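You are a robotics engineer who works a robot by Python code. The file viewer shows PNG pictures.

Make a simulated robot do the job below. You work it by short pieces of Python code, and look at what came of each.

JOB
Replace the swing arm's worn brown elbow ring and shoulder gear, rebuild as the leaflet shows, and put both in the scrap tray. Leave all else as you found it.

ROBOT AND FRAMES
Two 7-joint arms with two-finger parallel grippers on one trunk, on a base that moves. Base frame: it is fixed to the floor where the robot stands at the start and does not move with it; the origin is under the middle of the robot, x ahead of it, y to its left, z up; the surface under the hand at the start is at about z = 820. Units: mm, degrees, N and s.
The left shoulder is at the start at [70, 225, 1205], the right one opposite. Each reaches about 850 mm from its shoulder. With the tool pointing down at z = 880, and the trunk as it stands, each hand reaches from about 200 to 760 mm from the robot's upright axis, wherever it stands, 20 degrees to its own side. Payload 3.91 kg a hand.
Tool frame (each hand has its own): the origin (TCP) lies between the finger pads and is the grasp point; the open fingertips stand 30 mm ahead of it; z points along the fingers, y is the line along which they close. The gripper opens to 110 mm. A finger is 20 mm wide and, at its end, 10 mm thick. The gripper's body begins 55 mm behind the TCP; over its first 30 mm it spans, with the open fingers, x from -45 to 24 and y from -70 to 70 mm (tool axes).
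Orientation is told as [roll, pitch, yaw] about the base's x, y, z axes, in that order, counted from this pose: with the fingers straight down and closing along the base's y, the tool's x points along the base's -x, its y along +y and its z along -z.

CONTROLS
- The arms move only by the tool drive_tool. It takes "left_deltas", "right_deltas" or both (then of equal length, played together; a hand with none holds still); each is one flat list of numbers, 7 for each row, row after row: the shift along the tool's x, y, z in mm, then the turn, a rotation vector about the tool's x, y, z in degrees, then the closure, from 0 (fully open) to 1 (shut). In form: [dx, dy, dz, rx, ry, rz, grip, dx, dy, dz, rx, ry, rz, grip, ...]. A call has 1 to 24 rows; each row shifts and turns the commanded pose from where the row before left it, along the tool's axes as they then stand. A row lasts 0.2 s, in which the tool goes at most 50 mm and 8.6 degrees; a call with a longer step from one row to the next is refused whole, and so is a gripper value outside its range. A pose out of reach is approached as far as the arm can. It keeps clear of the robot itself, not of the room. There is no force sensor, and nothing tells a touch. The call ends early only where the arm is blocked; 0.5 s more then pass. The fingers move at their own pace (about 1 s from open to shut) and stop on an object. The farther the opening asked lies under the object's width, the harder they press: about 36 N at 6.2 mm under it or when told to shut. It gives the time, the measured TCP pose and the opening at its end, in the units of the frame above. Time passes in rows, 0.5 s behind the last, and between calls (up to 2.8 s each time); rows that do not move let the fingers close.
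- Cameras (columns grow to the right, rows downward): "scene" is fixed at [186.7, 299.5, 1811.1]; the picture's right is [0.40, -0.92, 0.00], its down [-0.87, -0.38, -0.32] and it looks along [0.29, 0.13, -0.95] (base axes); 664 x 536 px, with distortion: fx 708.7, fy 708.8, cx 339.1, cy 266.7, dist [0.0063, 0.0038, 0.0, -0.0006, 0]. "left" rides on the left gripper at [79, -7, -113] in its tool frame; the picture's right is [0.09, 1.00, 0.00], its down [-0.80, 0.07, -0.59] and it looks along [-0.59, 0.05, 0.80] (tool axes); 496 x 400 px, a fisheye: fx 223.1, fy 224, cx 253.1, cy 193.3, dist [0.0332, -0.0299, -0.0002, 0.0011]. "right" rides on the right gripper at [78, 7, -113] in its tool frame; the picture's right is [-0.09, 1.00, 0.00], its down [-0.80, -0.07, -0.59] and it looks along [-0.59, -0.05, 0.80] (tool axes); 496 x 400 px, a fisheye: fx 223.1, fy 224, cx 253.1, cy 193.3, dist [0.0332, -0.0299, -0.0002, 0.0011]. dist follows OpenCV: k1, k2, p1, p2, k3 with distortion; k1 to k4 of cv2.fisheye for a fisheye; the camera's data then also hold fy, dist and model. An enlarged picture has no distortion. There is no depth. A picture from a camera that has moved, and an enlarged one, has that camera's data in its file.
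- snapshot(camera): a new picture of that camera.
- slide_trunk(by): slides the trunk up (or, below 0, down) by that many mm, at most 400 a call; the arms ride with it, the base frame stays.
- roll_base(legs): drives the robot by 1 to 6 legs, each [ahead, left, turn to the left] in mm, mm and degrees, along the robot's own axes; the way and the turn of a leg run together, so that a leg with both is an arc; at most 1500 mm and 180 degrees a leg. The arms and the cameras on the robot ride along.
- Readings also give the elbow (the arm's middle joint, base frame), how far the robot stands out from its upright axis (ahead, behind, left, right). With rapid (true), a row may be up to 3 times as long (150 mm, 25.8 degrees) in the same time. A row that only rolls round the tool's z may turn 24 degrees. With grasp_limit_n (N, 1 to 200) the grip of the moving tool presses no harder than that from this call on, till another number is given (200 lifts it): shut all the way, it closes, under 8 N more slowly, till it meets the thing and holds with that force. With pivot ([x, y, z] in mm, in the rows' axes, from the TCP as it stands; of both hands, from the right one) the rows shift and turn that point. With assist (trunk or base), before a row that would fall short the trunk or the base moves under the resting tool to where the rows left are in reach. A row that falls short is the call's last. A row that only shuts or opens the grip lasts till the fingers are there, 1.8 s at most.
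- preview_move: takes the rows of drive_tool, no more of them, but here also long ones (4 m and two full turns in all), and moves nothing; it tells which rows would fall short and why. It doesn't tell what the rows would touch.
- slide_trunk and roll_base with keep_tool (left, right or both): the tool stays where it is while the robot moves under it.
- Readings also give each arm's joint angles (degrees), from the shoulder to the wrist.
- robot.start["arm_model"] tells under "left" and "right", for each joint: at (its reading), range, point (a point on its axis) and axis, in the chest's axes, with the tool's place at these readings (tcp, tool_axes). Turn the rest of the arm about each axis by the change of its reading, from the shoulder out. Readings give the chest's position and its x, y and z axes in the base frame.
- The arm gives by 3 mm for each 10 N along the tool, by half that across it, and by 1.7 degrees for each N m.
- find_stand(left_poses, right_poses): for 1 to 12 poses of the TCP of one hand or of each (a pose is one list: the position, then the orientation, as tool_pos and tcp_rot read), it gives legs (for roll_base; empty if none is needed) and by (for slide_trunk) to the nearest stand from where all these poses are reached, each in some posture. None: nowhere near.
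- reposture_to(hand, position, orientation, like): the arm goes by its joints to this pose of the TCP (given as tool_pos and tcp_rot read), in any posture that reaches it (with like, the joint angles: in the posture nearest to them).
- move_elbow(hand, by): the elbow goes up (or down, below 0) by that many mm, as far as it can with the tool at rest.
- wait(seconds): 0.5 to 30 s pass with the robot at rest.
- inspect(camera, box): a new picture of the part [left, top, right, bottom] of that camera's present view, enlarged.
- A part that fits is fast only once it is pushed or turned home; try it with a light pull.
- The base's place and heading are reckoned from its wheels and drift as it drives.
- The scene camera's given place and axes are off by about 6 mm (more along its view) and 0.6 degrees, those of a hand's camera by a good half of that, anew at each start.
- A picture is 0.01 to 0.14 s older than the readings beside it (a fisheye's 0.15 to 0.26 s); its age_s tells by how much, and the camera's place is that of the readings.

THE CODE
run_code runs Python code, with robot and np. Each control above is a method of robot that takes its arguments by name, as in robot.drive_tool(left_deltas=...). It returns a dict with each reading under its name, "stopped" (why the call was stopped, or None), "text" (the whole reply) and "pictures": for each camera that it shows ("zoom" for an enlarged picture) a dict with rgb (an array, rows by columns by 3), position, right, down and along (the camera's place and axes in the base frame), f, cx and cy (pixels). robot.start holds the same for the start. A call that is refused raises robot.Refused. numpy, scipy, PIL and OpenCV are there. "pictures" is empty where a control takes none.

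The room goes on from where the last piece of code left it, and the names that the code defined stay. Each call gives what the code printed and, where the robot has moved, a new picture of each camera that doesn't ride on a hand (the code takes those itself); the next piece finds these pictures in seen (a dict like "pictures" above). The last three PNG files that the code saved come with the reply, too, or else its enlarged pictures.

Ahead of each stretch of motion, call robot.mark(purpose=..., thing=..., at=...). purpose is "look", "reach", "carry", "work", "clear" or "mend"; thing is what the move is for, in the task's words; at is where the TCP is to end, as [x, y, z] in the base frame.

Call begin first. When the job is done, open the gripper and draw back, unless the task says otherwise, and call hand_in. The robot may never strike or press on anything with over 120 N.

Request:
begin()

```text
The code runs in /workdir/runs/start0.
t: 0.0
left_tool_pos: [300.6, 413.8, 1109.8]
left_tcp_rot: [-0.1, 0.2, 0.2]
left_grip_width: 110.2
left_joint angles: [25.1, 133.3, -13.5, 127.8, -76.5, 40.4, 117.9]
left_elbow: [1.0, 449.3, 1396.5]
right_tool_pos: [435.2, 87.1, 1076.3]
right_tcp_rot: [0.0, 0.0, 0.0]
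right_grip_width: 110.0
right_joint angles: [136.7, -6.2, -118.6, 89.1, -55.7, 46.7, -172.1]
right_elbow: [278.7, -173.9, 1415.5]
trunk travel left (down, up): [-700.0, 240.0]
robot x, y, heading: [4.9, -1.0, -0.1]
stands out: [481.0, 265.0, 527.0, 283.0]
chest position: [3.3, 2.7, 1204.7]
chest axes: [[1.0, 0.0, -0.0028], [0.0, 1.0, -0.0022], [0.0028, 0.0022, 1.0]]
at 0 s; pictures: scene
```

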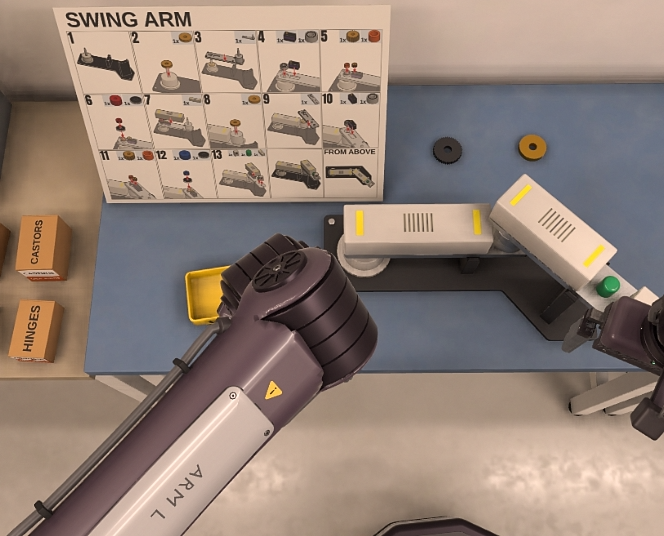

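```python
from PIL import Image
import numpy as np, json
def save(pic,name,scale=1):
    im=Image.fromarray(np.asarray(pic['rgb']).astype(np.uint8))
    if scale!=1: im=im.resize((int(im.width*scale),int(im.height*scale)),Image.LANCZOS)
    im.save(name)
for k,v in robot.start.items():
    if k not in('pictures','text'): print(k,v)
r=robot.inspect(camera='scene',box=[50,0,400,210])
print(r['text']); 
z=r['pictures']['zoom']; print(z['rgb'].shape,{k:v for k,v in z.items() if k!='rgb'})
save(z,'a.png')
```

```text
stopped None
t 0.0
left_tool_pos [300.6, 413.8, 1109.8]
left_tcp_rot [-0.1, 0.2, 0.2]
left_grip_width 110.2
left_joint angles [25.1, 133.3, -13.5, 127.8, -76.5, 40.4, 117.9]
left_elbow [1.0, 449.3, 1396.5]
right_tool_pos [435.2, 87.1, 1076.3]
right_tcp_rot [0.0, 0.0, 0.0]
right_grip_width 110.0
right_joint angles [136.7, -6.2, -118.6, 89.1, -55.7, 46.7, -172.1]
right_elbow [278.7, -173.9, 1415.5]
trunk travel left (down, up) [-700.0, 240.0]
robot x, y, heading [4.9, -1.0, -0.1]
stands out [481.0, 265.0, 527.0, 283.0]
chest position [3.3, 2.7, 1204.7]
chest axes [[1.0, 0.0, -0.0028], [0.0, 1.0, -0.0022], [0.0028, 0.0022, 1.0]]
arm_model {'left': {'at': [25.05, 133.28, -13.55, 127.79, -76.45, 40.39, 117.85], 'range': [[-66.0, 170.0], [-23.0, 147.0], [-147.0, 147.0], [2.0, 144.0], [-84.0, 84.0], [-115.0, 115.0], [-172.0, 172.0]], 'point': [[66.6, 152.4, 0.7], [66.6, 222.4, 0.9], [40.3, 287.8, 56.8], [-2.0, 443.5, 192.6], [270.5, 366.2, 155.7], [293.4, 409.3, 98.7], [293.6, 409.4, 43.7]], 'axis': [[0.0, -1.0, -0.0022], [0.9047, -0.0009, 0.426], [0.2921, -0.7266, -0.6219], [0.0895, 0.6681, -0.7386], [-0.3526, -0.6723, -0.6509], [-0.8846, 0.4664, -0.0025], [-0.004, -0.0022, 1.0]], 'slides': [False, False, False, False, False, False, False], 'tcp': [294.2, 409.7, -91.3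], 'tool_axes': [[-1.0, -0.0009, -0.004], [-0.0009, 1.0, 0.0021], [0.004, 0.0022, -1.0]]}, 'right': {'at': [136.69, -6.18, -118.56, 89.08, -55.67, 46.74, -172.09], 'range': [[-66.0, 170.0], [-23.0, 147.0], [-147.0, 147.0], [2.0, 144.0], [-84.0, 84.0], [-115.0, 115.0], [-172.0, 172.0]], 'point': [[66.6, -157.6, 0.0], [66.6, -227.6, -0.1], [127.8, -218.1, 65.2], [276.2, -178.3, 209.7], [373.8, 73.1, 115.3], [428.1, 80.8, 64.2], [428.4, 80.9, 9.2]], 'axis': [[0.0, -1.0, -0.0022], [0.7296, 0.0015, -0.6839], [0.6799, 0.1061, 0.7256], [-0.676, 0.4741, 0.5641], [0.6753, 0.0921, 0.7318], [-0.1377, 0.9905, 0.0024], [0.0048, 0.003, -1.0]], 'slides': [False, False, False, False, False, False, False], 'tcp': [429.1, 81.3, -125.8], 'tool_axes': [[-1.0, -0.0001, -0.0048], [-0.0001, 1.0, 0.003], [0.0048, 0.003, -1.0]]}}
1.90 times; it has an f, cx and cy of its own
(536, 664, 3) {'position': array([ 186.7,  299.5, 1811.1]), 'right': array([ 0.4014, -0.9159,  0.    ]), 'down': array([-0.8672, -0.3801, -0.3217]), 'along': array([ 0.2947,  0.1291, -0.9468]), 'f': 1346.7, 'cx': 548.2, 'cy': 520.4, 'age_s': 0.054}
at 0 s; pictures: a.png
```

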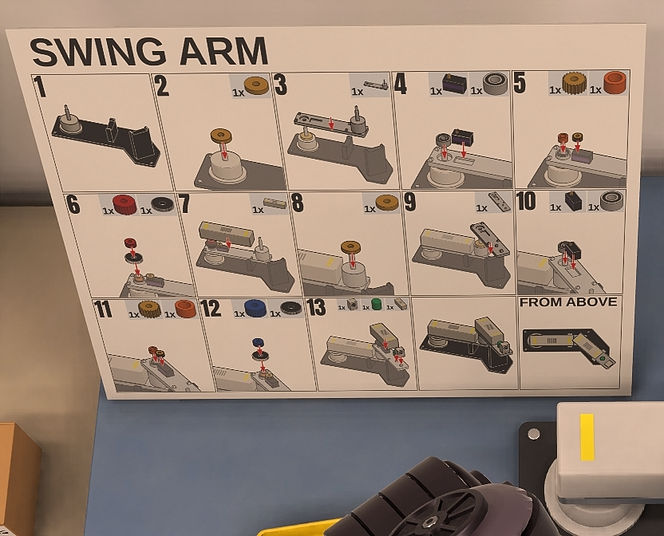

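```python
def zoom(cam,box):
    return robot.inspect(camera=cam,box=box)['pictures']['zoom']
def sheet(pics,name,cols=2):
    ims=[Image.fromarray(np.asarray(p['rgb']).astype(np.uint8)) for p in pics]
    w=max(i.width for i in ims);h=max(i.height for i in ims)
    rows=(len(ims)+cols-1)//cols
    S=Image.new('RGB',(w*cols,h*rows))
    for k,i in enumerate(ims): S.paste(i,((k%cols)*w,(k//cols)*h))
    S.save(name)
sheet([zoom('scene',b) for b in ([60,20,170,108],[150,20,260,108],[230,20,340,108],[285,20,395,108])],'a.png')
sheet([zoom('scene',b) for b in ([75,80,185,168],[150,80,260,168],[230,80,340,168],[285,80,395,168])],'b.png')
sheet([zoom('scene',b) for b in ([85,125,195,213],[150,125,260,213],[230,125,340,213],[285,125,395,213])],'c.png')
```

```text
at 0 s; pictures: a.png, b.png, c.png
```

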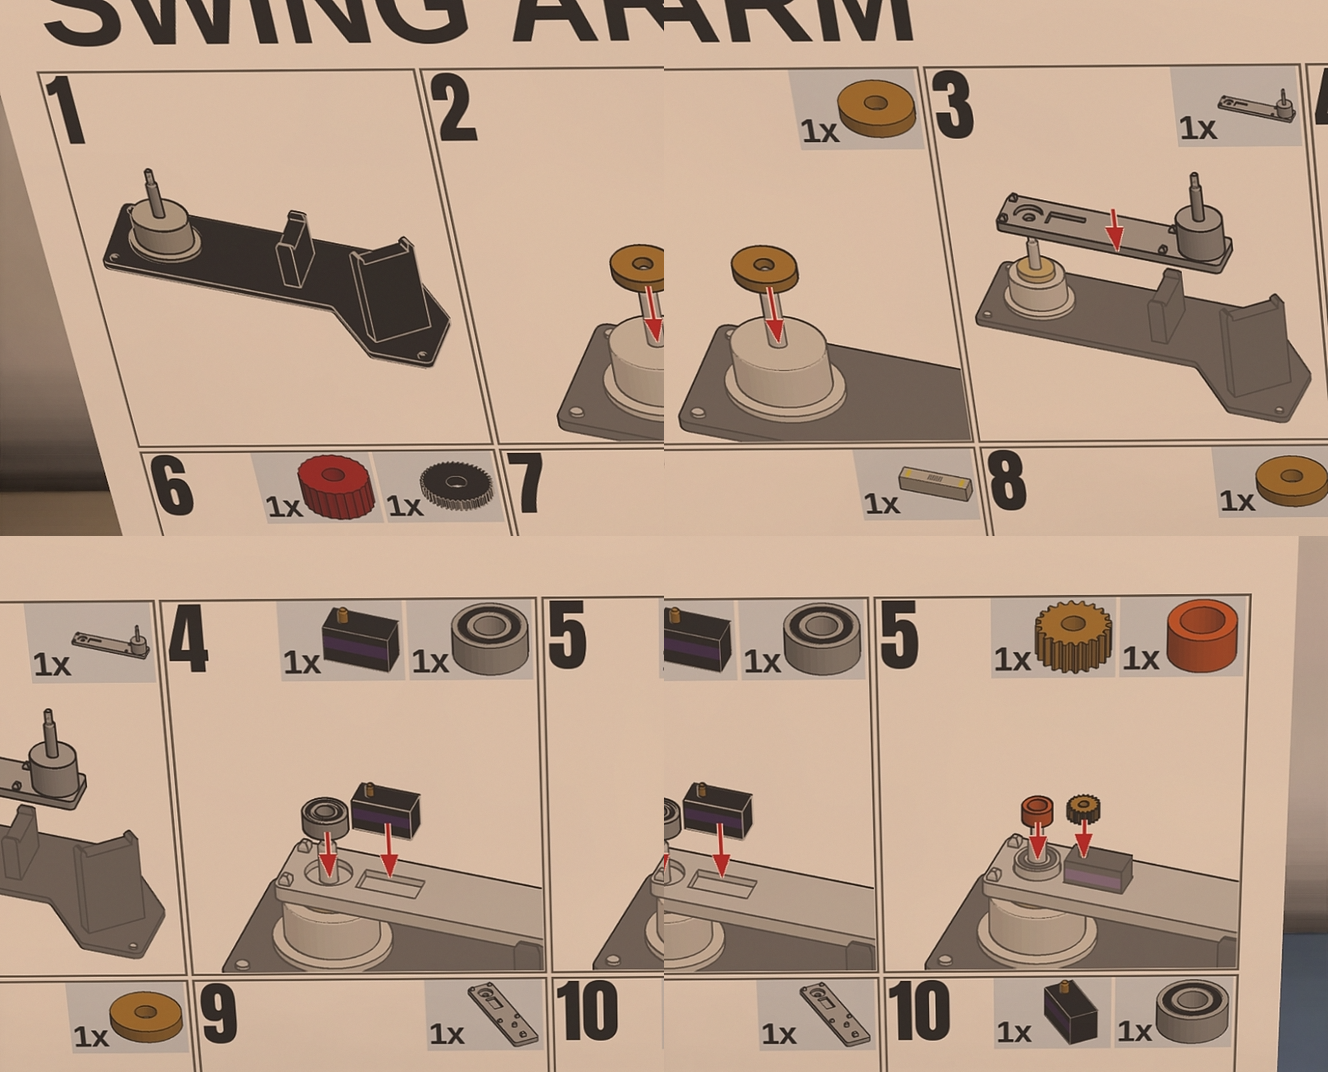

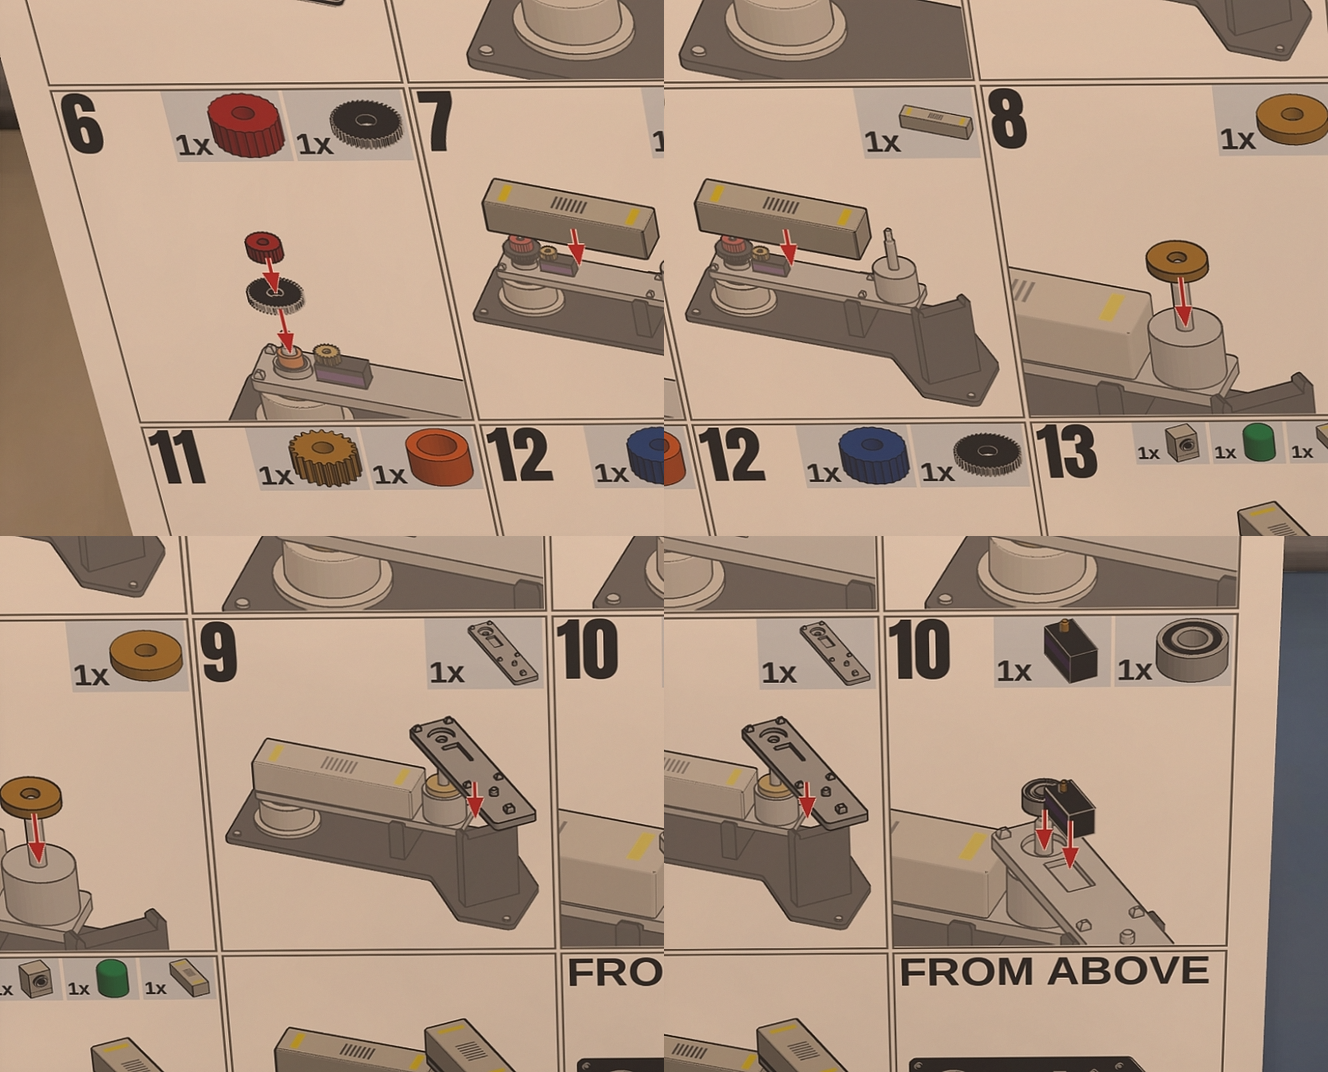

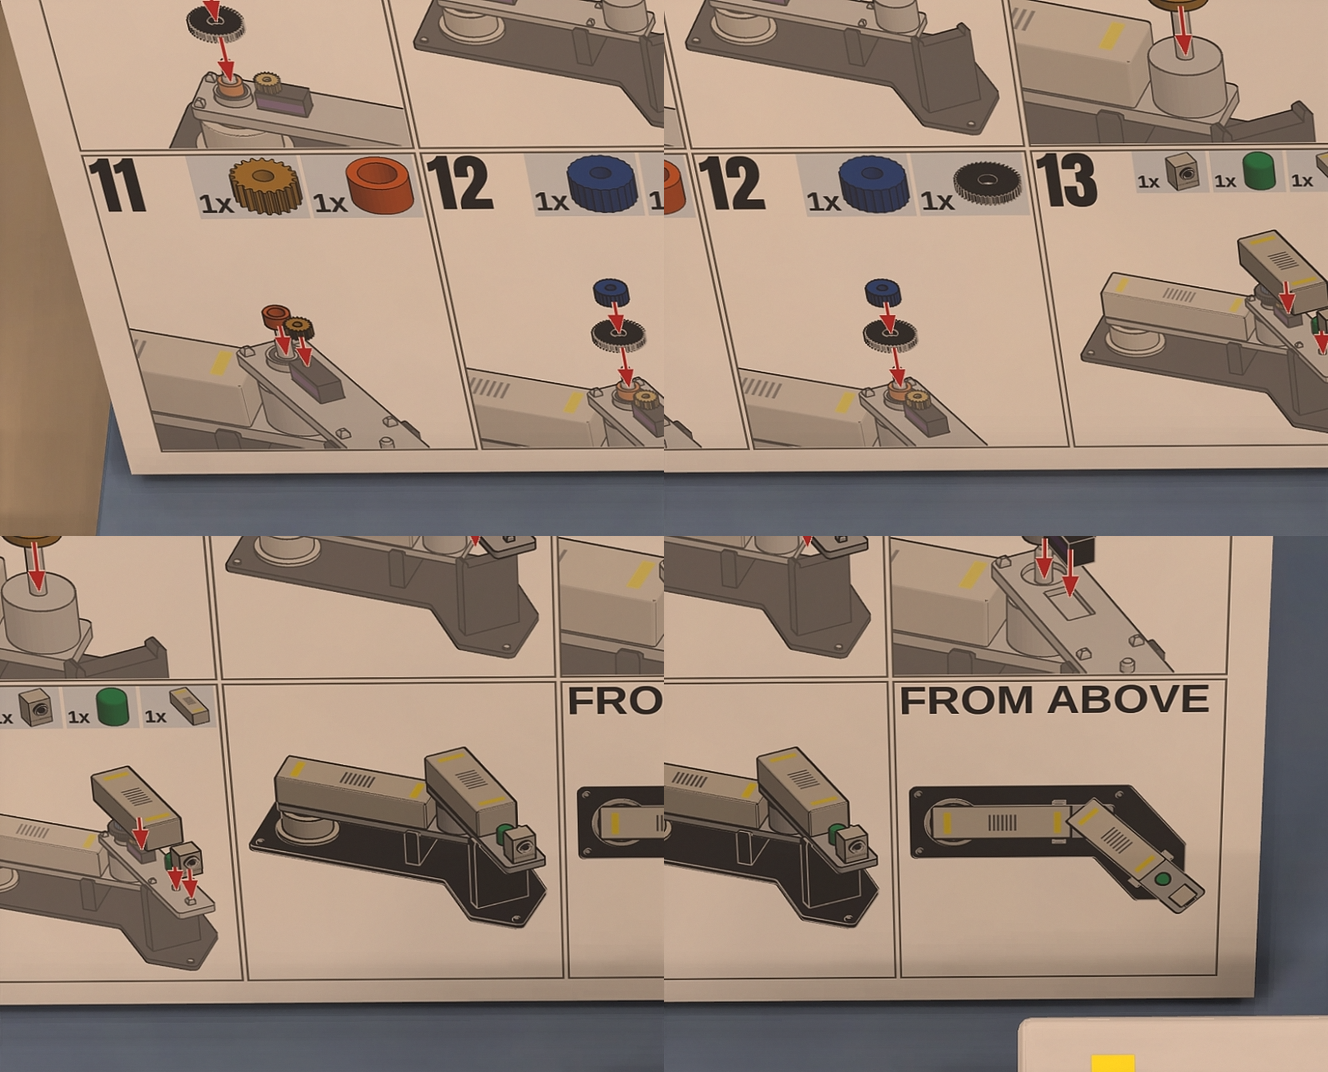

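```python
sheet([zoom('scene',b) for b in ([310,170,480,307],[440,160,610,297],[500,230,664,362],[410,110,570,239])],'a.png')
L=robot.snapshot(camera='left')['pictures']['left'];R=robot.snapshot(camera='right')['pictures']['right']
save(L,'b.png',2);save(R,'c.png',2)
for p in (L,R,robot.start['pictures']['scene']): print({k:v for k,v in p.items() if k!='rgb'})
```

```text
{'position': array([ 221.8,  407.2, 1222.6]), 'right': array([-0.0894,  0.996 , -0.0033]), 'down': array([0.8025, 0.0739, 0.5921]), 'along': array([ 0.5899,  0.0503, -0.8059]), 'f': 223.1, 'cx': 253.1, 'cy': 193.3, 'fy': 224.0, 'dist': array([ 0.0332, -0.0299, -0.0002,  0.0011]), 'model': 'fisheye', 'age_s': 0.192}
{'position': array([ 357.5,   91.9, 1189.7]), 'right': array([ 0.0874,  0.9961, -0.0017]), 'down': array([ 0.8023, -0.0694,  0.5928]), 'along': array([ 0.5904, -0.0531, -0.8053]), 'f': 223.1, 'cx': 253.1, 'cy': 193.3, 'fy': 224.0, 'dist': array([ 0.0332, -0.0299, -0.0002,  0.0011]), 'model': 'fisheye', 'age_s': 0.191}
{'position': array([ 186.7,  299.5, 1811.1]), 'right': array([ 0.4014, -0.9159,  0.    ]), 'down': array([-0.8672, -0.3801, -0.3217]), 'along': array([ 0.2947,  0.1291, -0.9468]), 'f': 708.7, 'cx': 339.1, 'cy': 266.7, 'fy': 708.8, 'dist': array([ 0.0063,  0.0038,  0.    , -0.0006,  0.    ]), 'model': 'radial', 'age_s': 0.054}
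at 0 s; pictures: a.png, b.png, c.png
```

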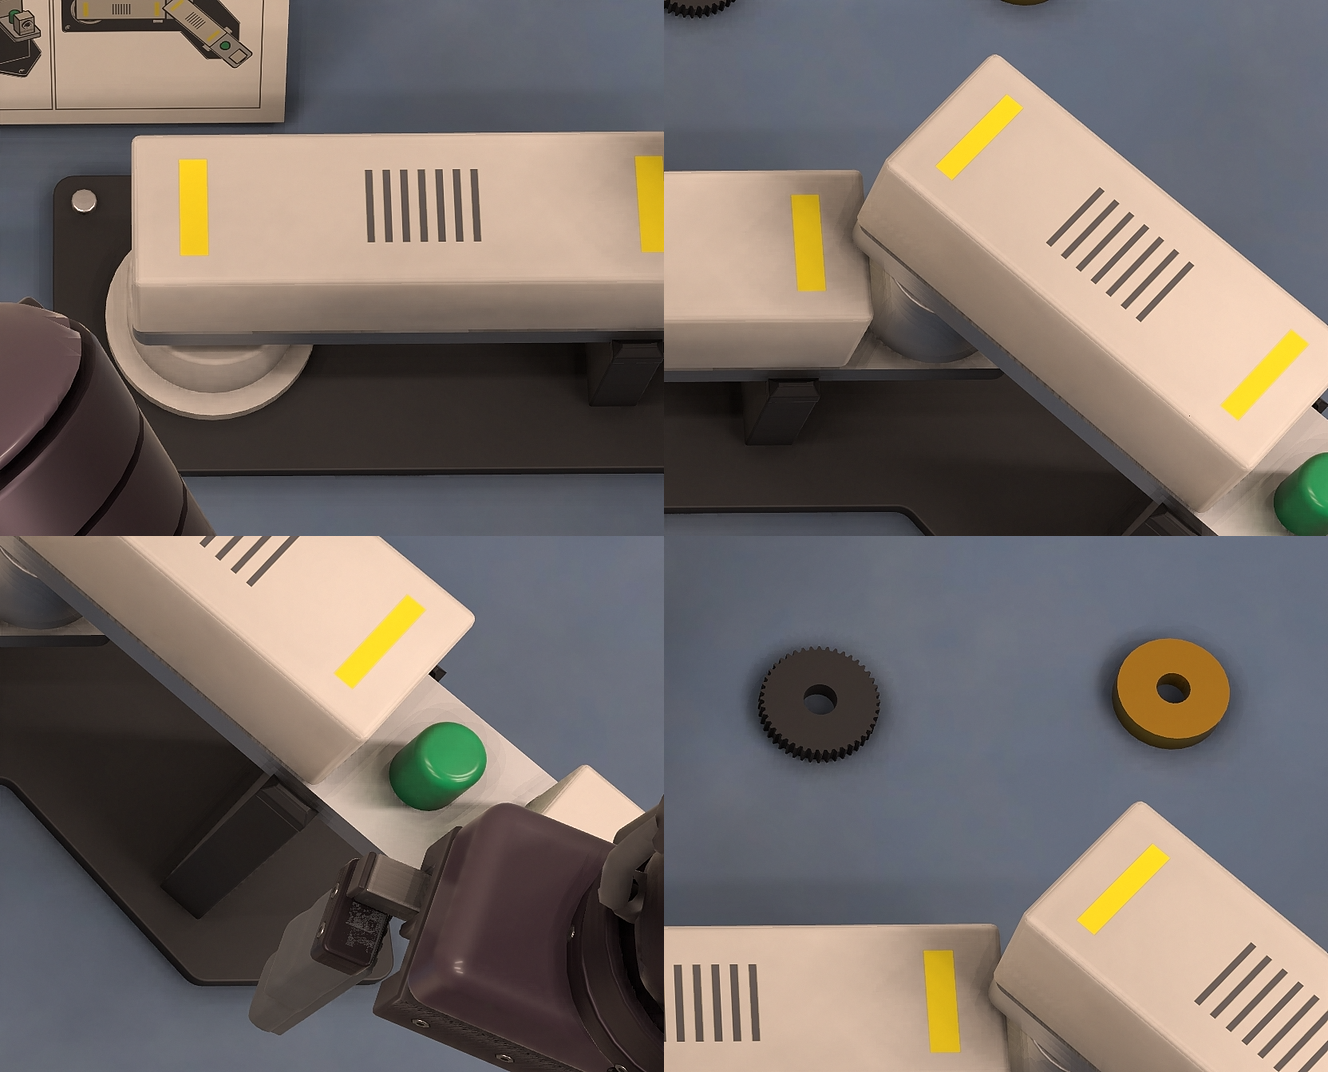

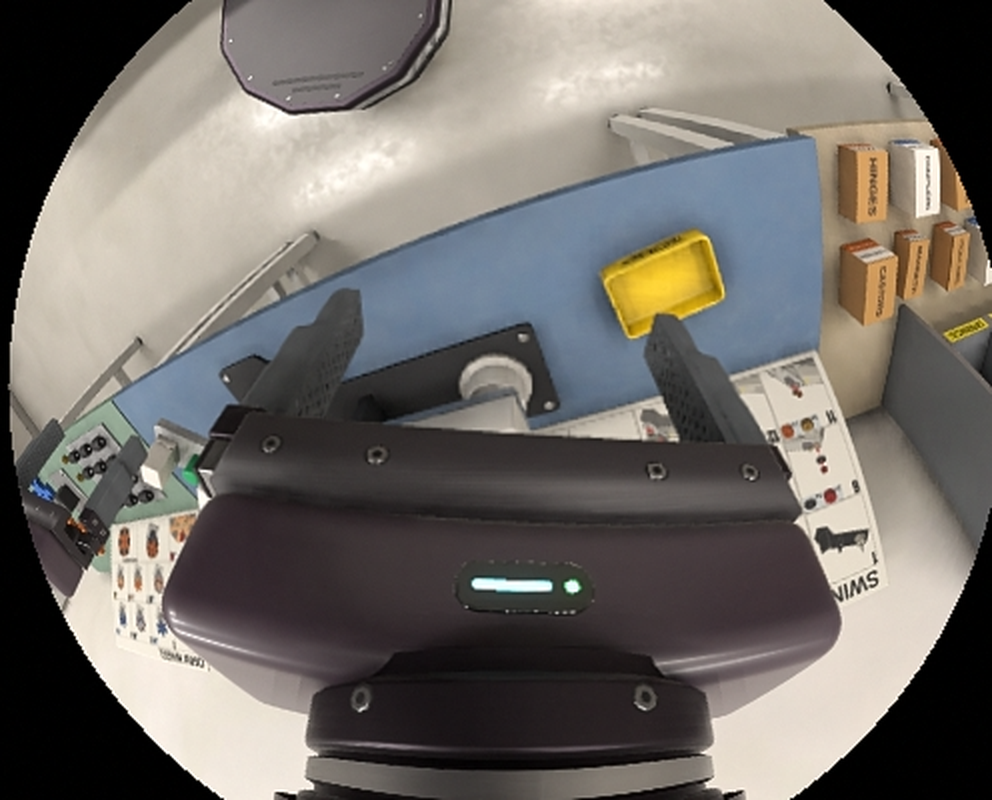

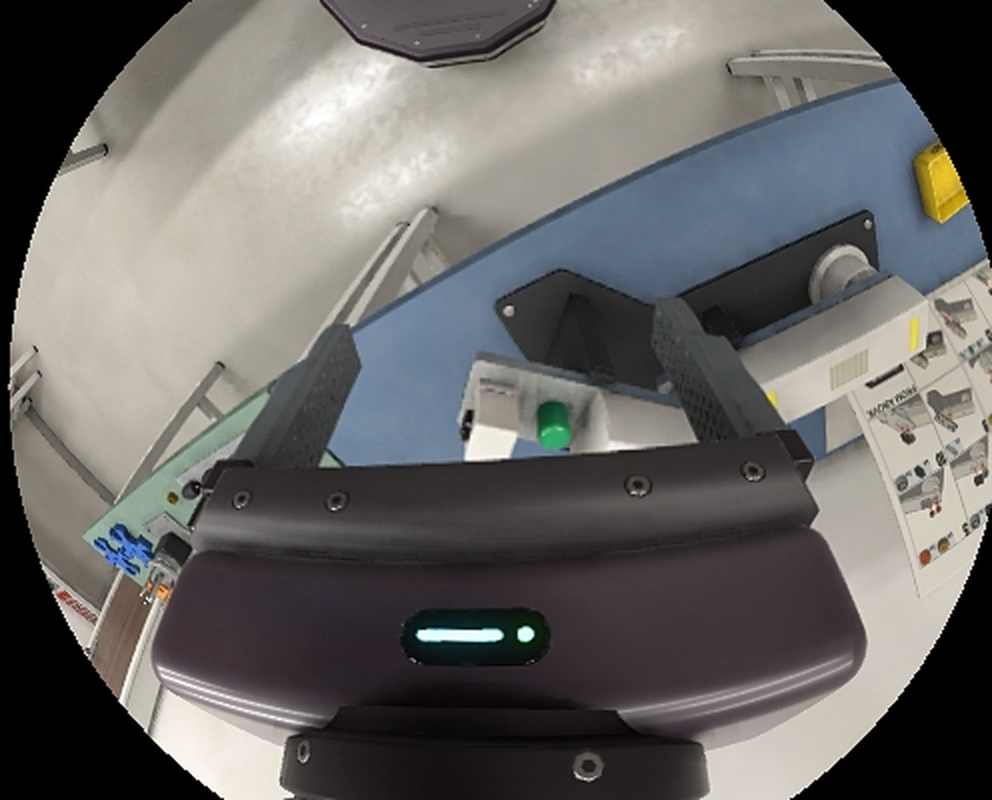

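```python
import cv2
from scipy.spatial.transform import Rotation as Rot
from scipy.optimize import least_squares
np.set_printoptions(precision=2,suppress=True,linewidth=160)
def camR(p): return np.array([p['right'],p['down'],p['along']],float)  # rows
def ray(p,uv):
    uv=np.asarray(uv,float).reshape(-1,2)
    f=p['f'];fy=p.get('fy',f)
    K=np.array([[f,0,p['cx']],[0,fy,p['cy']],[0,0,1.]])
    m=p.get('model')
    if m=='fisheye':
        xd=(uv[:,0]-p['cx'])/f; yd=(uv[:,1]-p['cy'])/fy
        td=np.hypot(xd,yd); k=p['dist']; t=td.copy()
        for _ in range(20):
            g=t*(1+k[0]*t**2+k[1]*t**4+k[2]*t**6+k[3]*t**8)-td
            dg=1+3*k[0]*t**2+5*k[1]*t**4+7*k[2]*t**6+9*k[3]*t**8
            t=t-g/dg
        s=np.sin(t)/np.maximum(td,1e-9)
        d=np.c_[xd*s,yd*s,np.cos(t)]
    elif m=='radial':
        n=cv2.undistortPoints(uv.reshape(-1,1,2),K,np.array(p['dist'],float)).reshape(-1,2)
        d=np.c_[n,np.ones(len(n))]
    else:
        d=np.c_[(uv[:,0]-p['cx'])/f,(uv[:,1]-p['cy'])/fy,np.ones(len(uv))]
    d=d@camR(p); return d/np.linalg.norm(d,axis=1)[:,None]
def hit(p,uv,z):
    d=ray(p,uv);o=np.array(p['position'],float)
    r=o+d*((z-o[2])/d[:,2])[:,None]
    return r[0] if len(r)==1 else r
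def proj(p,X):
    X=np.asarray(X,float).reshape(-1,3); c=(X-np.array(p['position']))@camR(p).T
    f=p['f'];fy=p.get('fy',f);m=p.get('model')
    if m=='fisheye':
        r=np.hypot(c[:,0],c[:,1]);t=np.arctan2(r,c[:,2]);k=p['dist']
        td=t*(1+k[0]*t**2+k[1]*t**4+k[2]*t**6+k[3]*t**8)
        x=c[:,0]/np.maximum(r,1e-9)*td;y=c[:,1]/np.maximum(r,1e-9)*td
    else:
        x=c[:,0]/c[:,2];y=c[:,1]/c[:,2]
        if m=='radial':
            k1,k2,p1,p2,k3=p['dist'];r2=x*x+y*y;s=1+k1*r2+k2*r2**2+k3*r2**3
            x,y=x*s+2*p1*x*y+p2*(r2+2*x*x),y*s+p1*(r2+2*y*y)+2*p2*x*y
    r=np.c_[p['cx']+f*x,p['cy']+fy*y]
    return r[0] if len(r)==1 else r
def tri(obs):
    A=np.zeros((3,3));b=np.zeros(3)
    for p,uv in obs:
        d=ray(p,uv)[0];M=np.eye(3)-np.outer(d,d);A+=M;b+=M@np.array(p['position'])
    X=np.linalg.solve(A,b)
    e=[np.linalg.norm(np.cross(X-np.array(p['position']),ray(p,uv)[0])) for p,uv in obs]
    return X,np.array(e)
S0=robot.start['pictures']['scene'];L0=L;R0=R
for n,uv,z in [('tableFL',(85,373),820),('tableFR',(640,371),820),('gear',(447,149),830),('ring',(533,146),830),('tray',(205,296),820),('screw',(331,221),828),('leafL',(108,203),820),('leafR',(382,200),820),('back',(400,84),820),('backR',(660,85),820)]:
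    print(n,hit(S0,uv,z))
zl=[zoom('left',b) for b in ([90,130,300,260],[280,90,400,187])]
zr=[zoom('right',b) for b in ([210,120,370,249],[330,85,480,235])]
sheet(zl+zr,'a.png')
for p in zl+zr: print({k:v for k,v in p.items() if k!='rgb'})
```

```text
tableFL [207.78 697.95 820.  ]
tableFR [523.21 -14.96 820.  ]
gear [735.57 357.43 830.  ]
ring [793.95 237.08 830.  ]
tray [375.57 595.36 820.  ]
screw [554.04 473.68 828.  ]
leafL [447.81 797.77 820.  ]
leafR [619.9  417.82 820.  ]
back [820.7  469.66 820.  ]
backR [987.24  84.1  820.  ]
{'position': array([ 221.8,  407.2, 1222.6]), 'right': array([-0.09,  1.  , -0.  ]), 'down': array([0.8 , 0.07, 0.59]), 'along': array([ 0.59,  0.05, -0.81]), 'f': 435.3, 'cx': 400.4, 'cy': 243.4, 'age_s': 0.192}
{'position': array([ 221.8,  407.2, 1222.6]), 'right': array([-0.09,  1.  , -0.  ]), 'down': array([0.8 , 0.07, 0.59]), 'along': array([ 0.59,  0.05, -0.81]), 'f': 692.6, 'cx': -84.1, 'cy': 460.7, 'age_s': 0.192}
{'position': array([ 357.5,   91.9, 1189.7]), 'right': array([ 0.09,  1.  , -0.  ]), 'down': array([ 0.8 , -0.07,  0.59]), 'along': array([ 0.59, -0.05, -0.81]), 'f': 621.3, 'cx': 125.5, 'cy': 277.2, 'age_s': 0.191}
{'position': array([ 357.5,   91.9, 1189.7]), 'right': array([ 0.09,  1.  , -0.  ]), 'down': array([ 0.8 , -0.07,  0.59]), 'along': array([ 0.59, -0.05, -0.81]), 'f': 202.8, 'cx': 60.8, 'cy': 434.8, 'age_s': 0.191}
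at 0 s; pictures: a.png
```

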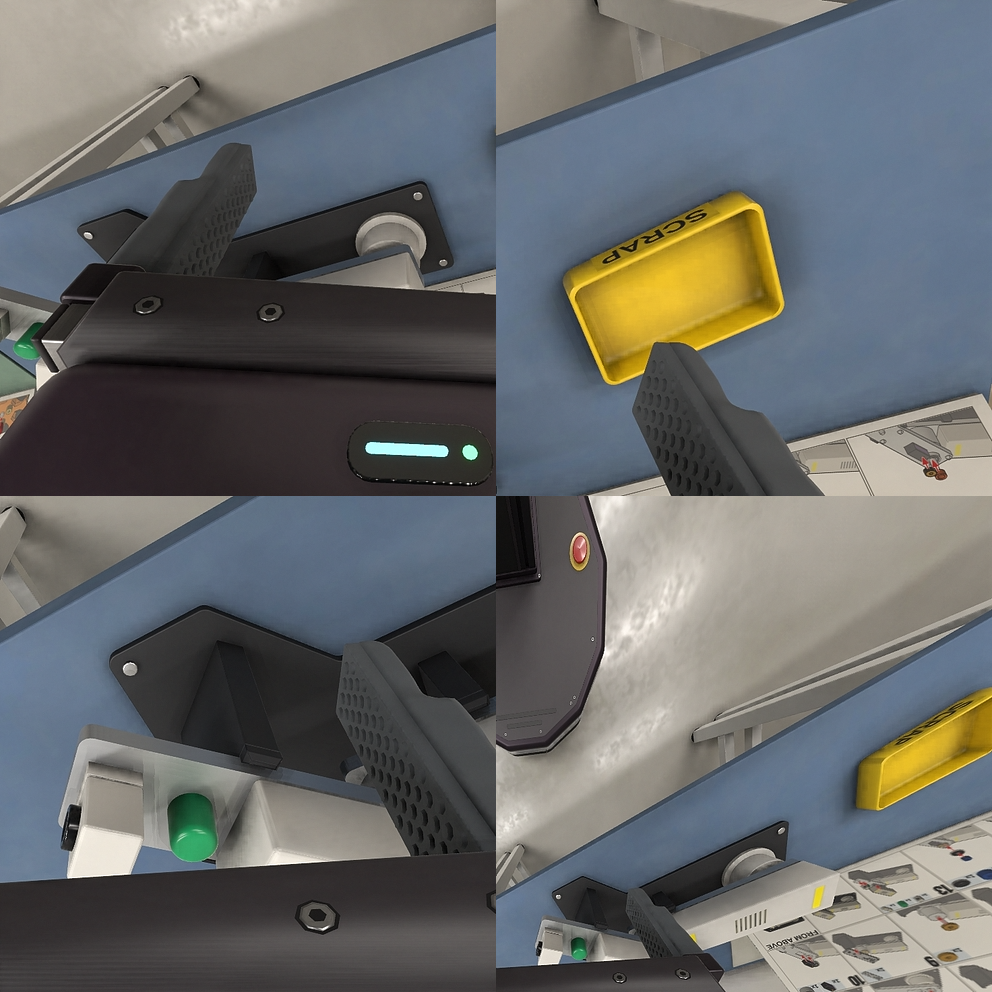

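```python
z1=zoom('right',[330,95,450,215]); z2=zoom('right',[220,135,320,235]); z3=zoom('left',[205,145,295,235]); z4=zoom('left',[90,160,170,240])
sheet([z1,z2,z3,z4],'a.png')
s1=zoom('scene',[315,185,425,274]);s2=zoom('scene',[400,185,510,274]);s3=zoom('scene',[470,165,580,254]);s4=zoom('scene',[540,225,650,314])
sheet([s1,s2,s3,s4],'b.png')
```

```text
at 0 s; pictures: a.png, b.png
```

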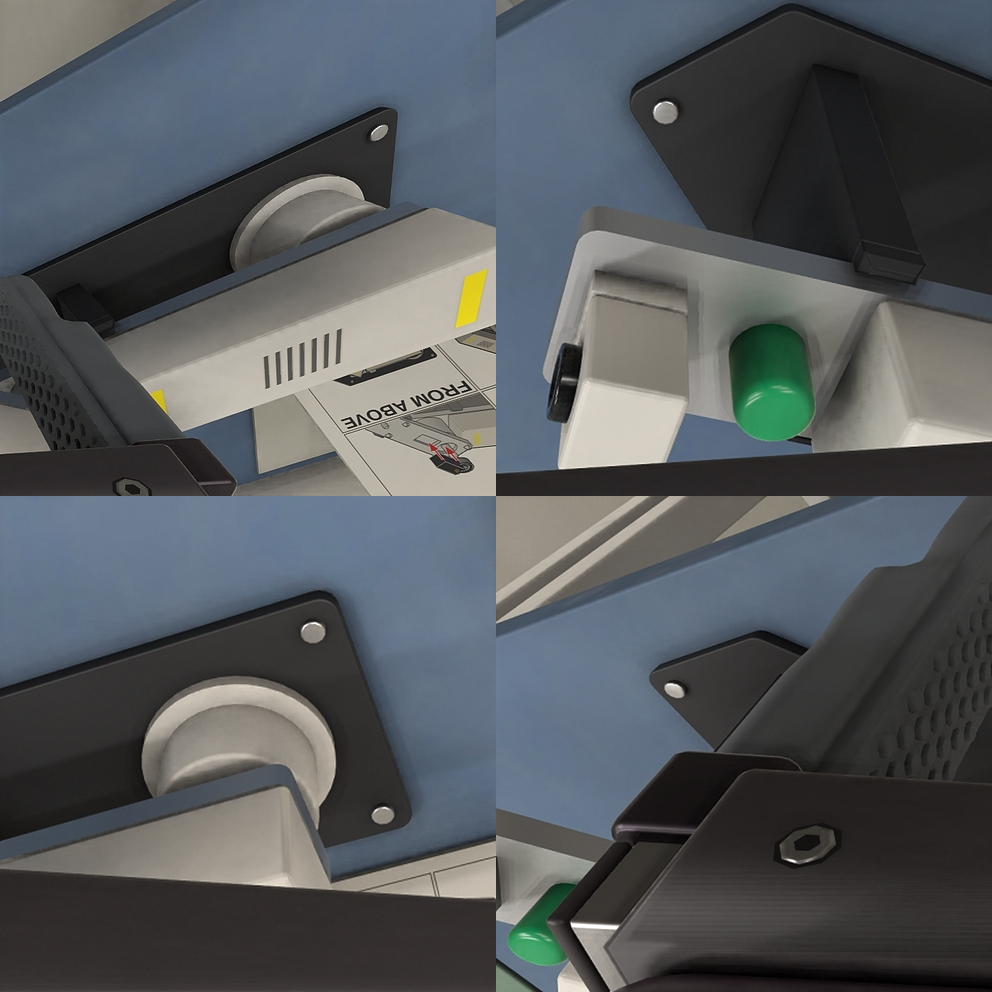

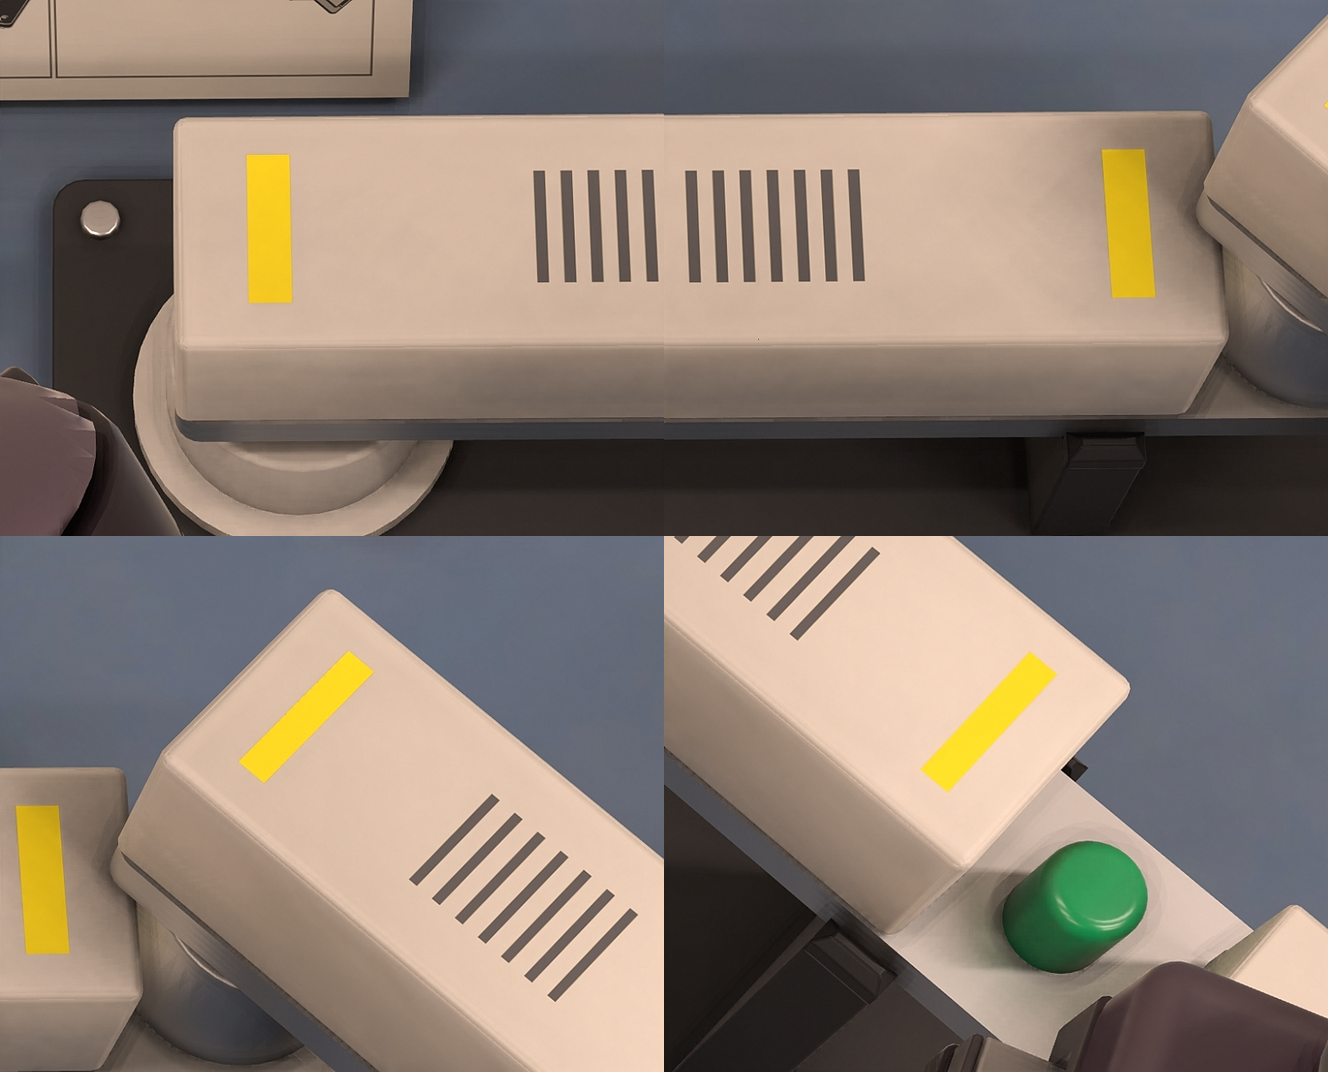

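```python
U=np.array([0.4014,-0.9159,0]);V=np.array([0.9159,0.4014,0])
def uv(X): X=np.asarray(X); return np.array([X@U,X@V,X[...,2]]).T
T={'screwFL':[(z1,(379,132)),(z3,(313,632-496))],
'screwBL':[(z3,(383,814-496)),(s1,(100,218))],
'screwEnd':[(z2,(665-496,112)),(z4,(675-496,690-496))],
'ystripe1':[(z1,(471,297)),(s1,(269.5,228.5))],
'vent_a':[(z1,(340.5,329.5)),(s1,(543,282))],
'vent_b':[(z1,(265.5,354)),(s2,(859-664,280.5))],
'lamp':[(z2,(773-496,410)),(s4,(1104-664,882-536)),(z4,(531-496,943-496))],
'platecorner':[(z1,(405,204)),(z3,(283,767-496)),(s1,(183,438))],
}
for k,o in T.items():
    X,e=tri(o);print(k,X,uv(X),e)
for n,p,px,z in [('c1',s1,(175,118),940),('c1',s1,(175,348),940),('c1',s2,(1213-664,112),940),('c1',s2,(1227-664,340),940)]:
    print(n,uv(hit(p,px,z)))
```

```text
screwFL [450.22 444.98 829.07] [-226.84  590.97  829.07] [2.55 2.55]
screwBL [573.53 487.83 776.09] [-216.59  721.11  776.09] [5.73 5.73]
screwEnd [542.17  77.06 818.3 ] [147.05 527.51 818.3 ] [2.36 2.36]
ystripe1 [512.7  417.   953.32] [-176.13  636.96  953.32] [6.64 6.64]
vent_a [525.52 358.36 954.25] [-117.28  625.17  954.25] [5.78 5.78]
vent_b [540.35 326.67 952.37] [-82.3  626.03 952.37] [6.31 6.31]
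lamp [561.58  99.65 969.87] [134.15 554.35 969.87] [6.43 6.72 5.69]
platecorner [484.   431.05 878.36] [-200.52  616.32  878.36] [ 4.26  8.26 10.91]
c1 [-192.84  674.97  940.  ]
c1 [-192.96  620.39  940.  ]
c1 [  4.09 676.42 940.  ]
c1 [  3.41 622.25 940.  ]
at 0 s; pictures: none, as the robot has not moved
```

```python
for n,p,px,z in [('tblFR',L0,(115/2,400/2),820),('tblFR',R0,(270/2,385/2),820),('tblR',R0,(340/2,462/2),820),('tblFL',L0,(815/2,140/2),820),('legR',L0,(312/2,237/2),0),('legR',R0,(430/2,213/2),0),('legL',L0,(618/2,124/2),0),('legL2',L0,(648/2,116/2),0),('basefront',L0,(310/2,112/2),300),('basefront',R0,(450/2,66/2),300),('basefront',S0,(440,518),300)]:
    X=hit(p,px,z);print(n,X,uv(X))
a=zoom('right',[60,140,200,260]);b=zoom('left',[100,0,240,100]);c=zoom('right',[150,0,300,100]);d=zoom('left',[20,170,130,280])
sheet([a,b,c,d],'a.png')
print(robot.find_stand(right_poses=[[794,237,852,0,0,-110],[630,190,1000,0,0,-110],[580,130,1080,0,0,-110]],left_poses=[[735,357,852,0,0,-66],[376,595,900,0,0,-66],[515,410,1020,0,0,-66],[600,220,960,0,0,-66]])['text'])
```

```text
tblFR [ 598.63 -175.82  820.  ] [401.32 477.71 820.  ]
tblFR [ 603.41 -197.2   820.  ] [422.82 473.51 820.  ]
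tblR [ 726.65 -149.4   820.  ] [428.52 605.57 820.  ]
tblFL [191.25 706.98 820.  ] [-570.75  458.95  820.  ]
legR [ 624.64 -137.51    0.  ] [376.68 516.91   0.  ]
legR [ 636.19 -140.44    0.  ] [384.   526.32   0.  ]
legL [245.92 698.49   0.  ] [-541.04  505.61    0.  ]
legL2 [208.18 775.74   0.  ] [-626.94  502.05    0.  ]
basefront [246.8    6.12 300.  ] [ 93.46 228.5  300.  ]
basefront [279.22  -5.77 300.  ] [117.36 253.42 300.  ]
basefront [250.28 105.87 300.  ] [  3.49 271.73 300.  ]
legs: [[375.0, 150.0, 0.0], [0.0, 0.0, 15.0]]
by: 200.0
at 0 s; pictures: scene, a.png
```

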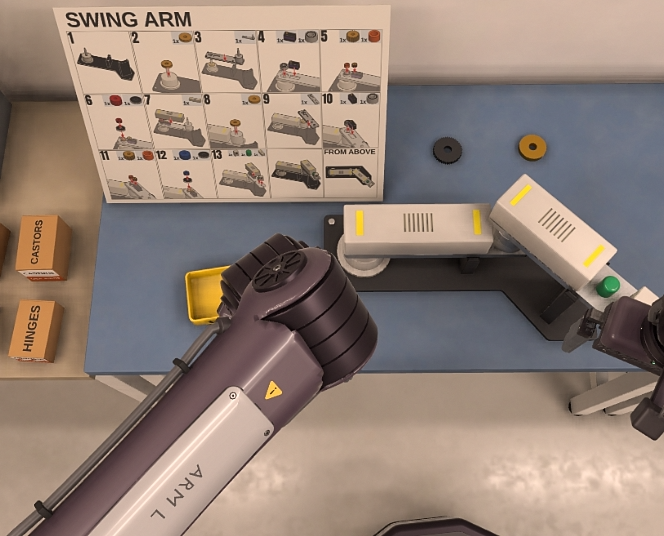

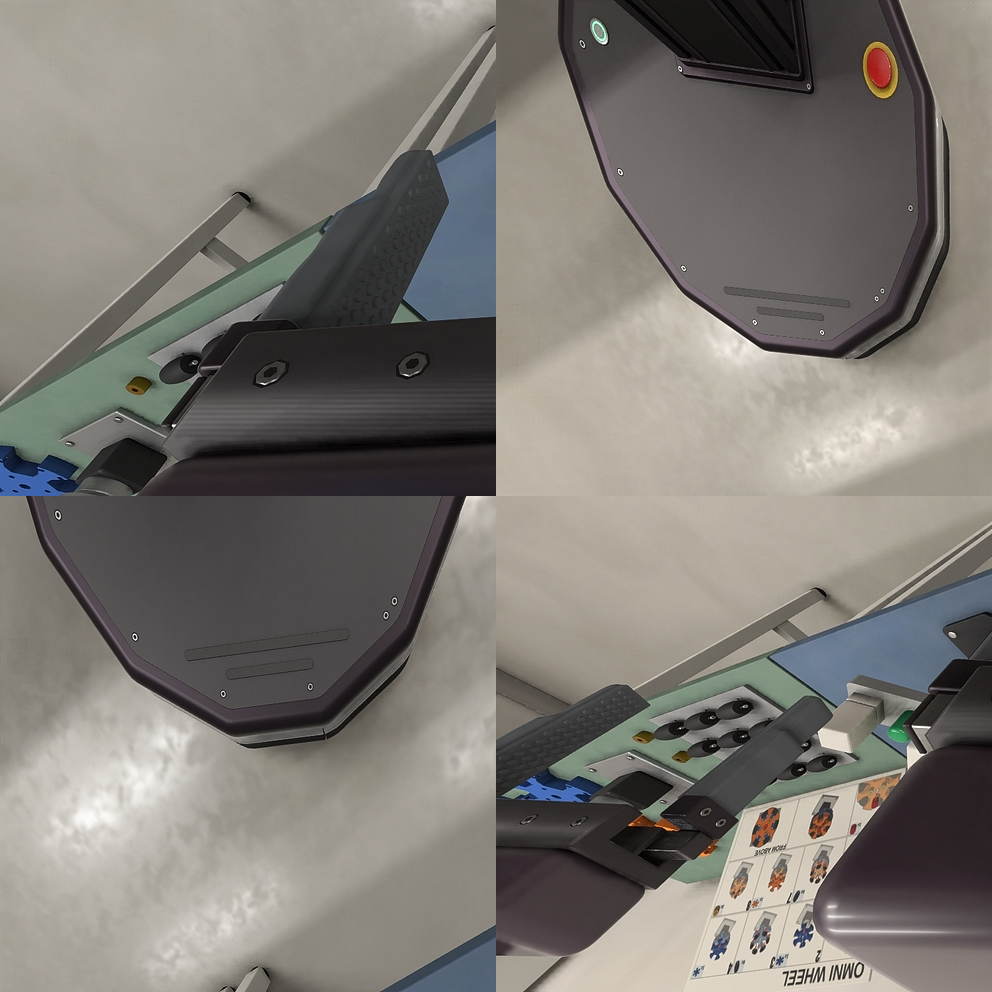

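```python
AM=robot.start['arm_model']
def fk(hand,q,allp=False):
    m=AM[hand];Rm=np.eye(3);t=np.zeros(3);P=[];A=[]
    for i in range(7):
        p=np.array(m['point'][i]);a=np.array(m['axis'][i]);a=a/np.linalg.norm(a)
        P.append(Rm@p+t);A.append(Rm@a)
        Ri=Rot.from_rotvec(a*np.radians(q[i]-m['at'][i])).as_matrix()
        t=t+Rm@(p-Ri@p);Rm=Rm@Ri
    X=Rm@np.array(m['tcp'])+t;Rt=Rm@np.array(m['tool_axes']).T
    return (X,Rt,np.array(P),np.array(A)) if allp else (X,Rt)
RB=np.diag([-1.,1,-1])
def Rof(rpy): return Rot.from_euler('xyz',rpy,degrees=True).as_matrix()@RB
def rpyof(Rm): return Rot.from_matrix(Rm@RB.T).as_euler('xyz',degrees=True)
def ik(hand,X,Rt,q0,w=0.02,iters=60):
    m=AM[hand];lo,hi=np.array(m['range']).T;q=np.array(q0,float);mid=(lo+hi)/2;hw=(hi-lo)/2
    for it in range(iters):
        x,r,P,A=fk(hand,q,True)
        e=np.r_[X-x,200*Rot.from_matrix(Rt@r.T).as_rotvec()]
        J=np.r_[np.cross(A,x-P).T,200*A.T]*np.pi/180
        Jp=J.T@np.linalg.inv(J@J.T+0.05*np.eye(6))
        dq=Jp@e
        if it<iters-10: dq+=(np.eye(7)-np.linalg.pinv(J)@J)@(-10*((q-mid)/hw)**5)
        s=np.abs(dq).max()
        if s>15:dq*=15/s
        q=np.clip(q+dq,lo,hi)
    x,r,P,A=fk(hand,q,True)
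    err=np.linalg.norm(np.r_[X-x,200*Rot.from_matrix(Rt@r.T).as_rotvec()])
    return q,err,np.minimum(q-lo,hi-q).min(),P[3]
rng=np.random.default_rng(0)
def best(hand,X,yaw,n=8):
    lo,hi=np.array(AM[hand]['range']).T;res=[]
    for k in range(n):
        q0=AM[hand]['at'] if k==0 else lo+(hi-lo)*rng.uniform(.15,.85,7)
        q,e,mg,el=ik(hand,X,Rof([0,0,yaw]),q0)
        if e<1.5: res.append((mg,q,el))
    res.sort(key=lambda r:-r[0]);return res
u0,v0,zc=-60,190,1205
def ch(u,v,z): return np.array([v-v0,-(u-u0),z-zc])
for hand,name,p,yaws in [('right','fcover',(80,590,1005),(45,-135)),('right','elbow',(30,637,1010),(45,-135)),('right','forearm hi',(110,560,1060),(45,-135)),('right','ring',(101,822,852),(45,-135,0,-90)),('right','park',(300,620,852),(45,-135)),('left','shoulder',(-170,637,950),(90,-90)),('left','gear',(-32,817,852),(90,-90,0)),('left','tray',(-395,583,880),(90,-90))]:
    for y in yaws:
        r=best(hand,ch(*p),y)
        print(hand,name,y,[(round(a),b.round(0).tolist(),c.round(0).tolist()) for a,b,c in r[:1]])
```

```text
right fcover 45 [(11, [124.0, 37.0, -116.0, 120.0, -73.0, 21.0, 125.0], [279.0, -395.0, 131.0])]
right fcover -135 [(12, [125.0, 37.0, -117.0, 120.0, -72.0, 21.0, -55.0], [278.0, -394.0, 135.0])]
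right elbow 45 [(13, [121.0, 25.0, -116.0, 106.0, -71.0, 24.0, 124.0], [309.0, -338.0, 139.0])]
right elbow -135 [(14, [123.0, 24.0, -117.0, 106.0, -70.0, 25.0, -56.0], [307.0, -335.0, 145.0])]
right forearm hi 45 [(7, [136.0, 44.0, -116.0, 127.0, -77.0, 30.0, 124.0], [231.0, -425.0, 156.0])]
right forearm hi -135 [(7, [136.0, 44.0, -117.0, 127.0, -77.0, 30.0, -56.0], [230.0, -425.0, 158.0])]
right ring 45 [(10, [87.0, 8.0, -112.0, 36.0, -74.0, 16.0, 76.0], [366.0, -251.0, -22.0])]
right ring -135 [(14, [47.0, -5.0, -16.0, 50.0, 51.0, -101.0, 99.0], [297.0, -194.0, -190.0])]
right ring 0 [(15, [49.0, -4.0, 8.0, 46.0, -60.0, -100.0, 57.0], [307.0, -211.0, -181.0])]
right ring -90 [(19, [92.0, 7.0, -127.0, 43.0, -65.0, 27.0, -139.0], [366.0, -250.0, 0.0])]
right park 45 [(13, [-53.0, 130.0, 18.0, 106.0, -45.0, 12.0, 91.0], [237.0, -452.0, 105.0])]
right park -135 [(14, [-52.0, 131.0, 17.0, 106.0, -44.0, 12.0, -88.0], [238.0, -450.0, 107.0])]
left shoulder 90 [(16, [114.0, 29.0, -118.0, 107.0, -68.0, 15.0, -104.0], [318.0, 351.0, 103.0])]
left shoulder -90 [(14, [112.0, 29.0, -116.0, 107.0, -70.0, 14.0, 75.0], [319.0, 354.0, 96.0])]
left gear 90 [(5, [53.0, -18.0, -12.0, 37.0, -18.0, -92.0, 130.0], [304.0, 126.0, -156.0])]
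left gear -90 [(7, [62.0, -16.0, -13.0, 23.0, -45.0, -85.0, -25.0], [328.0, 135.0, -118.0])]
left gear 0 [(4, [51.0, -19.0, -15.0, 39.0, -1.0, -93.0, 25.0], [298.0, 120.0, -161.0])]
left tray 90 [(1, [118.0, -22.0, 136.0, 117.0, 49.0, 9.0, -88.0], [323.0, 124.0, 122.0])]
left tray -90 [(21, [-45.0, 125.0, 18.0, 117.0, -51.0, 8.0, 49.0], [204.0, 465.0, 113.0])]
at 0 s; pictures: none, as the robot has not moved
```

```python
poses=[('fcover',(80,590,1085),-135),('elbow',(30,637,1060),-135),('elbowlo',(30,637,955),-135),('forearm hi',(100,570,1060),-135),('parkR',(300,600,852),-135),('parkRB',(260,760,852),-135),('ring',(101,822,852),-135),('gear',(-32,817,852),-135),('ucover',(-96,637,1030),-90),('shoulder',(-170,637,940),-90),('front',(-90,515,852),-90),('tray',(-375,583,885),-135)]
def evalstand(u0_,v0_,zc_):
    out=[]
    for n,(u,v,z),y in poses:
        q,e,mg,el=ik('right',np.array([v-v0_,-(u-u0_),z-zc_]),Rof([0,0,y]),[120,20,-116,100,-70,24,-70],iters=40)
        out.append(mg if e<1.5 else -e)
    return np.array(out)
print([p[0] for p in poses])
for u0_ in(-100,-170,-230):
  for v0_ in(150,200,240):
    for zc_ in(1205,1280):
        print(u0_,v0_,zc_,evalstand(u0_,v0_,zc_).round(0))
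```

```text
['fcover', 'elbow', 'elbowlo', 'forearm hi', 'parkR', 'parkRB', 'ring', 'gear', 'ucover', 'shoulder', 'front', 'tray']
-100 150 1205 [   7.   11.   13.    6.   11.   14.  -15.  -91.   17.   16.   19. -218.]
-100 150 1280 [  10.   13.   15.    9.   20.   20.  -95. -165.   17.   16.   18. -253.]
-100 200 1205 [   6.   11.   14.    4.   10.   13.   14.   13.   18.   18.   19. -186.]
-100 200 1280 [   9.   13.   15.    7.   21.   19.   18.   13.   18.   17.   18. -217.]
-100 240 1205 [   5.   11.   13.    3.   10.   13.   14.   14.   18.   19.   19. -167.]
-100 240 1280 [   8.   13.   15.    6.   22.   19.   18.   16.   19.   18.   17. -191.]
-170 150 1205 [  2.   8.  11.   0.  11.  15. -18. -23.  15.  17.  17. -82.]
-170 150 1280 [   5.   10.   13.    4.   21.   12.  -91. -106.   16.   18.   19. -111.]
-170 200 1205 [  0.   7.  10.  -3.  10.  14.  14.  13.  15.  18.  17. -48.]
-170 200 1280 [  2.   9.  13.   0.  22.  20.  19.  17.  17.  18.  18. -62.]
-170 240 1205 [ -2.   5.   9.  -9.  10.  13.  14.  14.  16.  19.  14. -38.]
-170 240 1280 [  0.   8.  12.  -6.  23.  20.  19.  17.  17.  19.  17. -44.]
-230 150 1205 [  0.   4.   8.  -4.  11.   1. -51.   1.  13.  17.  15.   5.]
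-230 150 1280 [   0.    7.   12.   -2.   22.  -45. -112.  -73.   14.   18.   18.    4.]
-230 200 1205 [ -4.   2.   6. -15.  10.  14.  14.  14.  12.  17.  14.   7.]
-230 200 1280 [ -6.   5.  11. -19.  22.  22.  20.  18.  14.  18.  17.   6.]
-230 240 1205 [-11.   0.   5. -56.  11.  13.  14.  14.  12.  17.   9.   7.]
-230 240 1280 [-22.   3.   9. -55.  24.  21.  19.  18.  14.  18.  16.   7.]
at 0 s; pictures: none, as the robot has not moved
```

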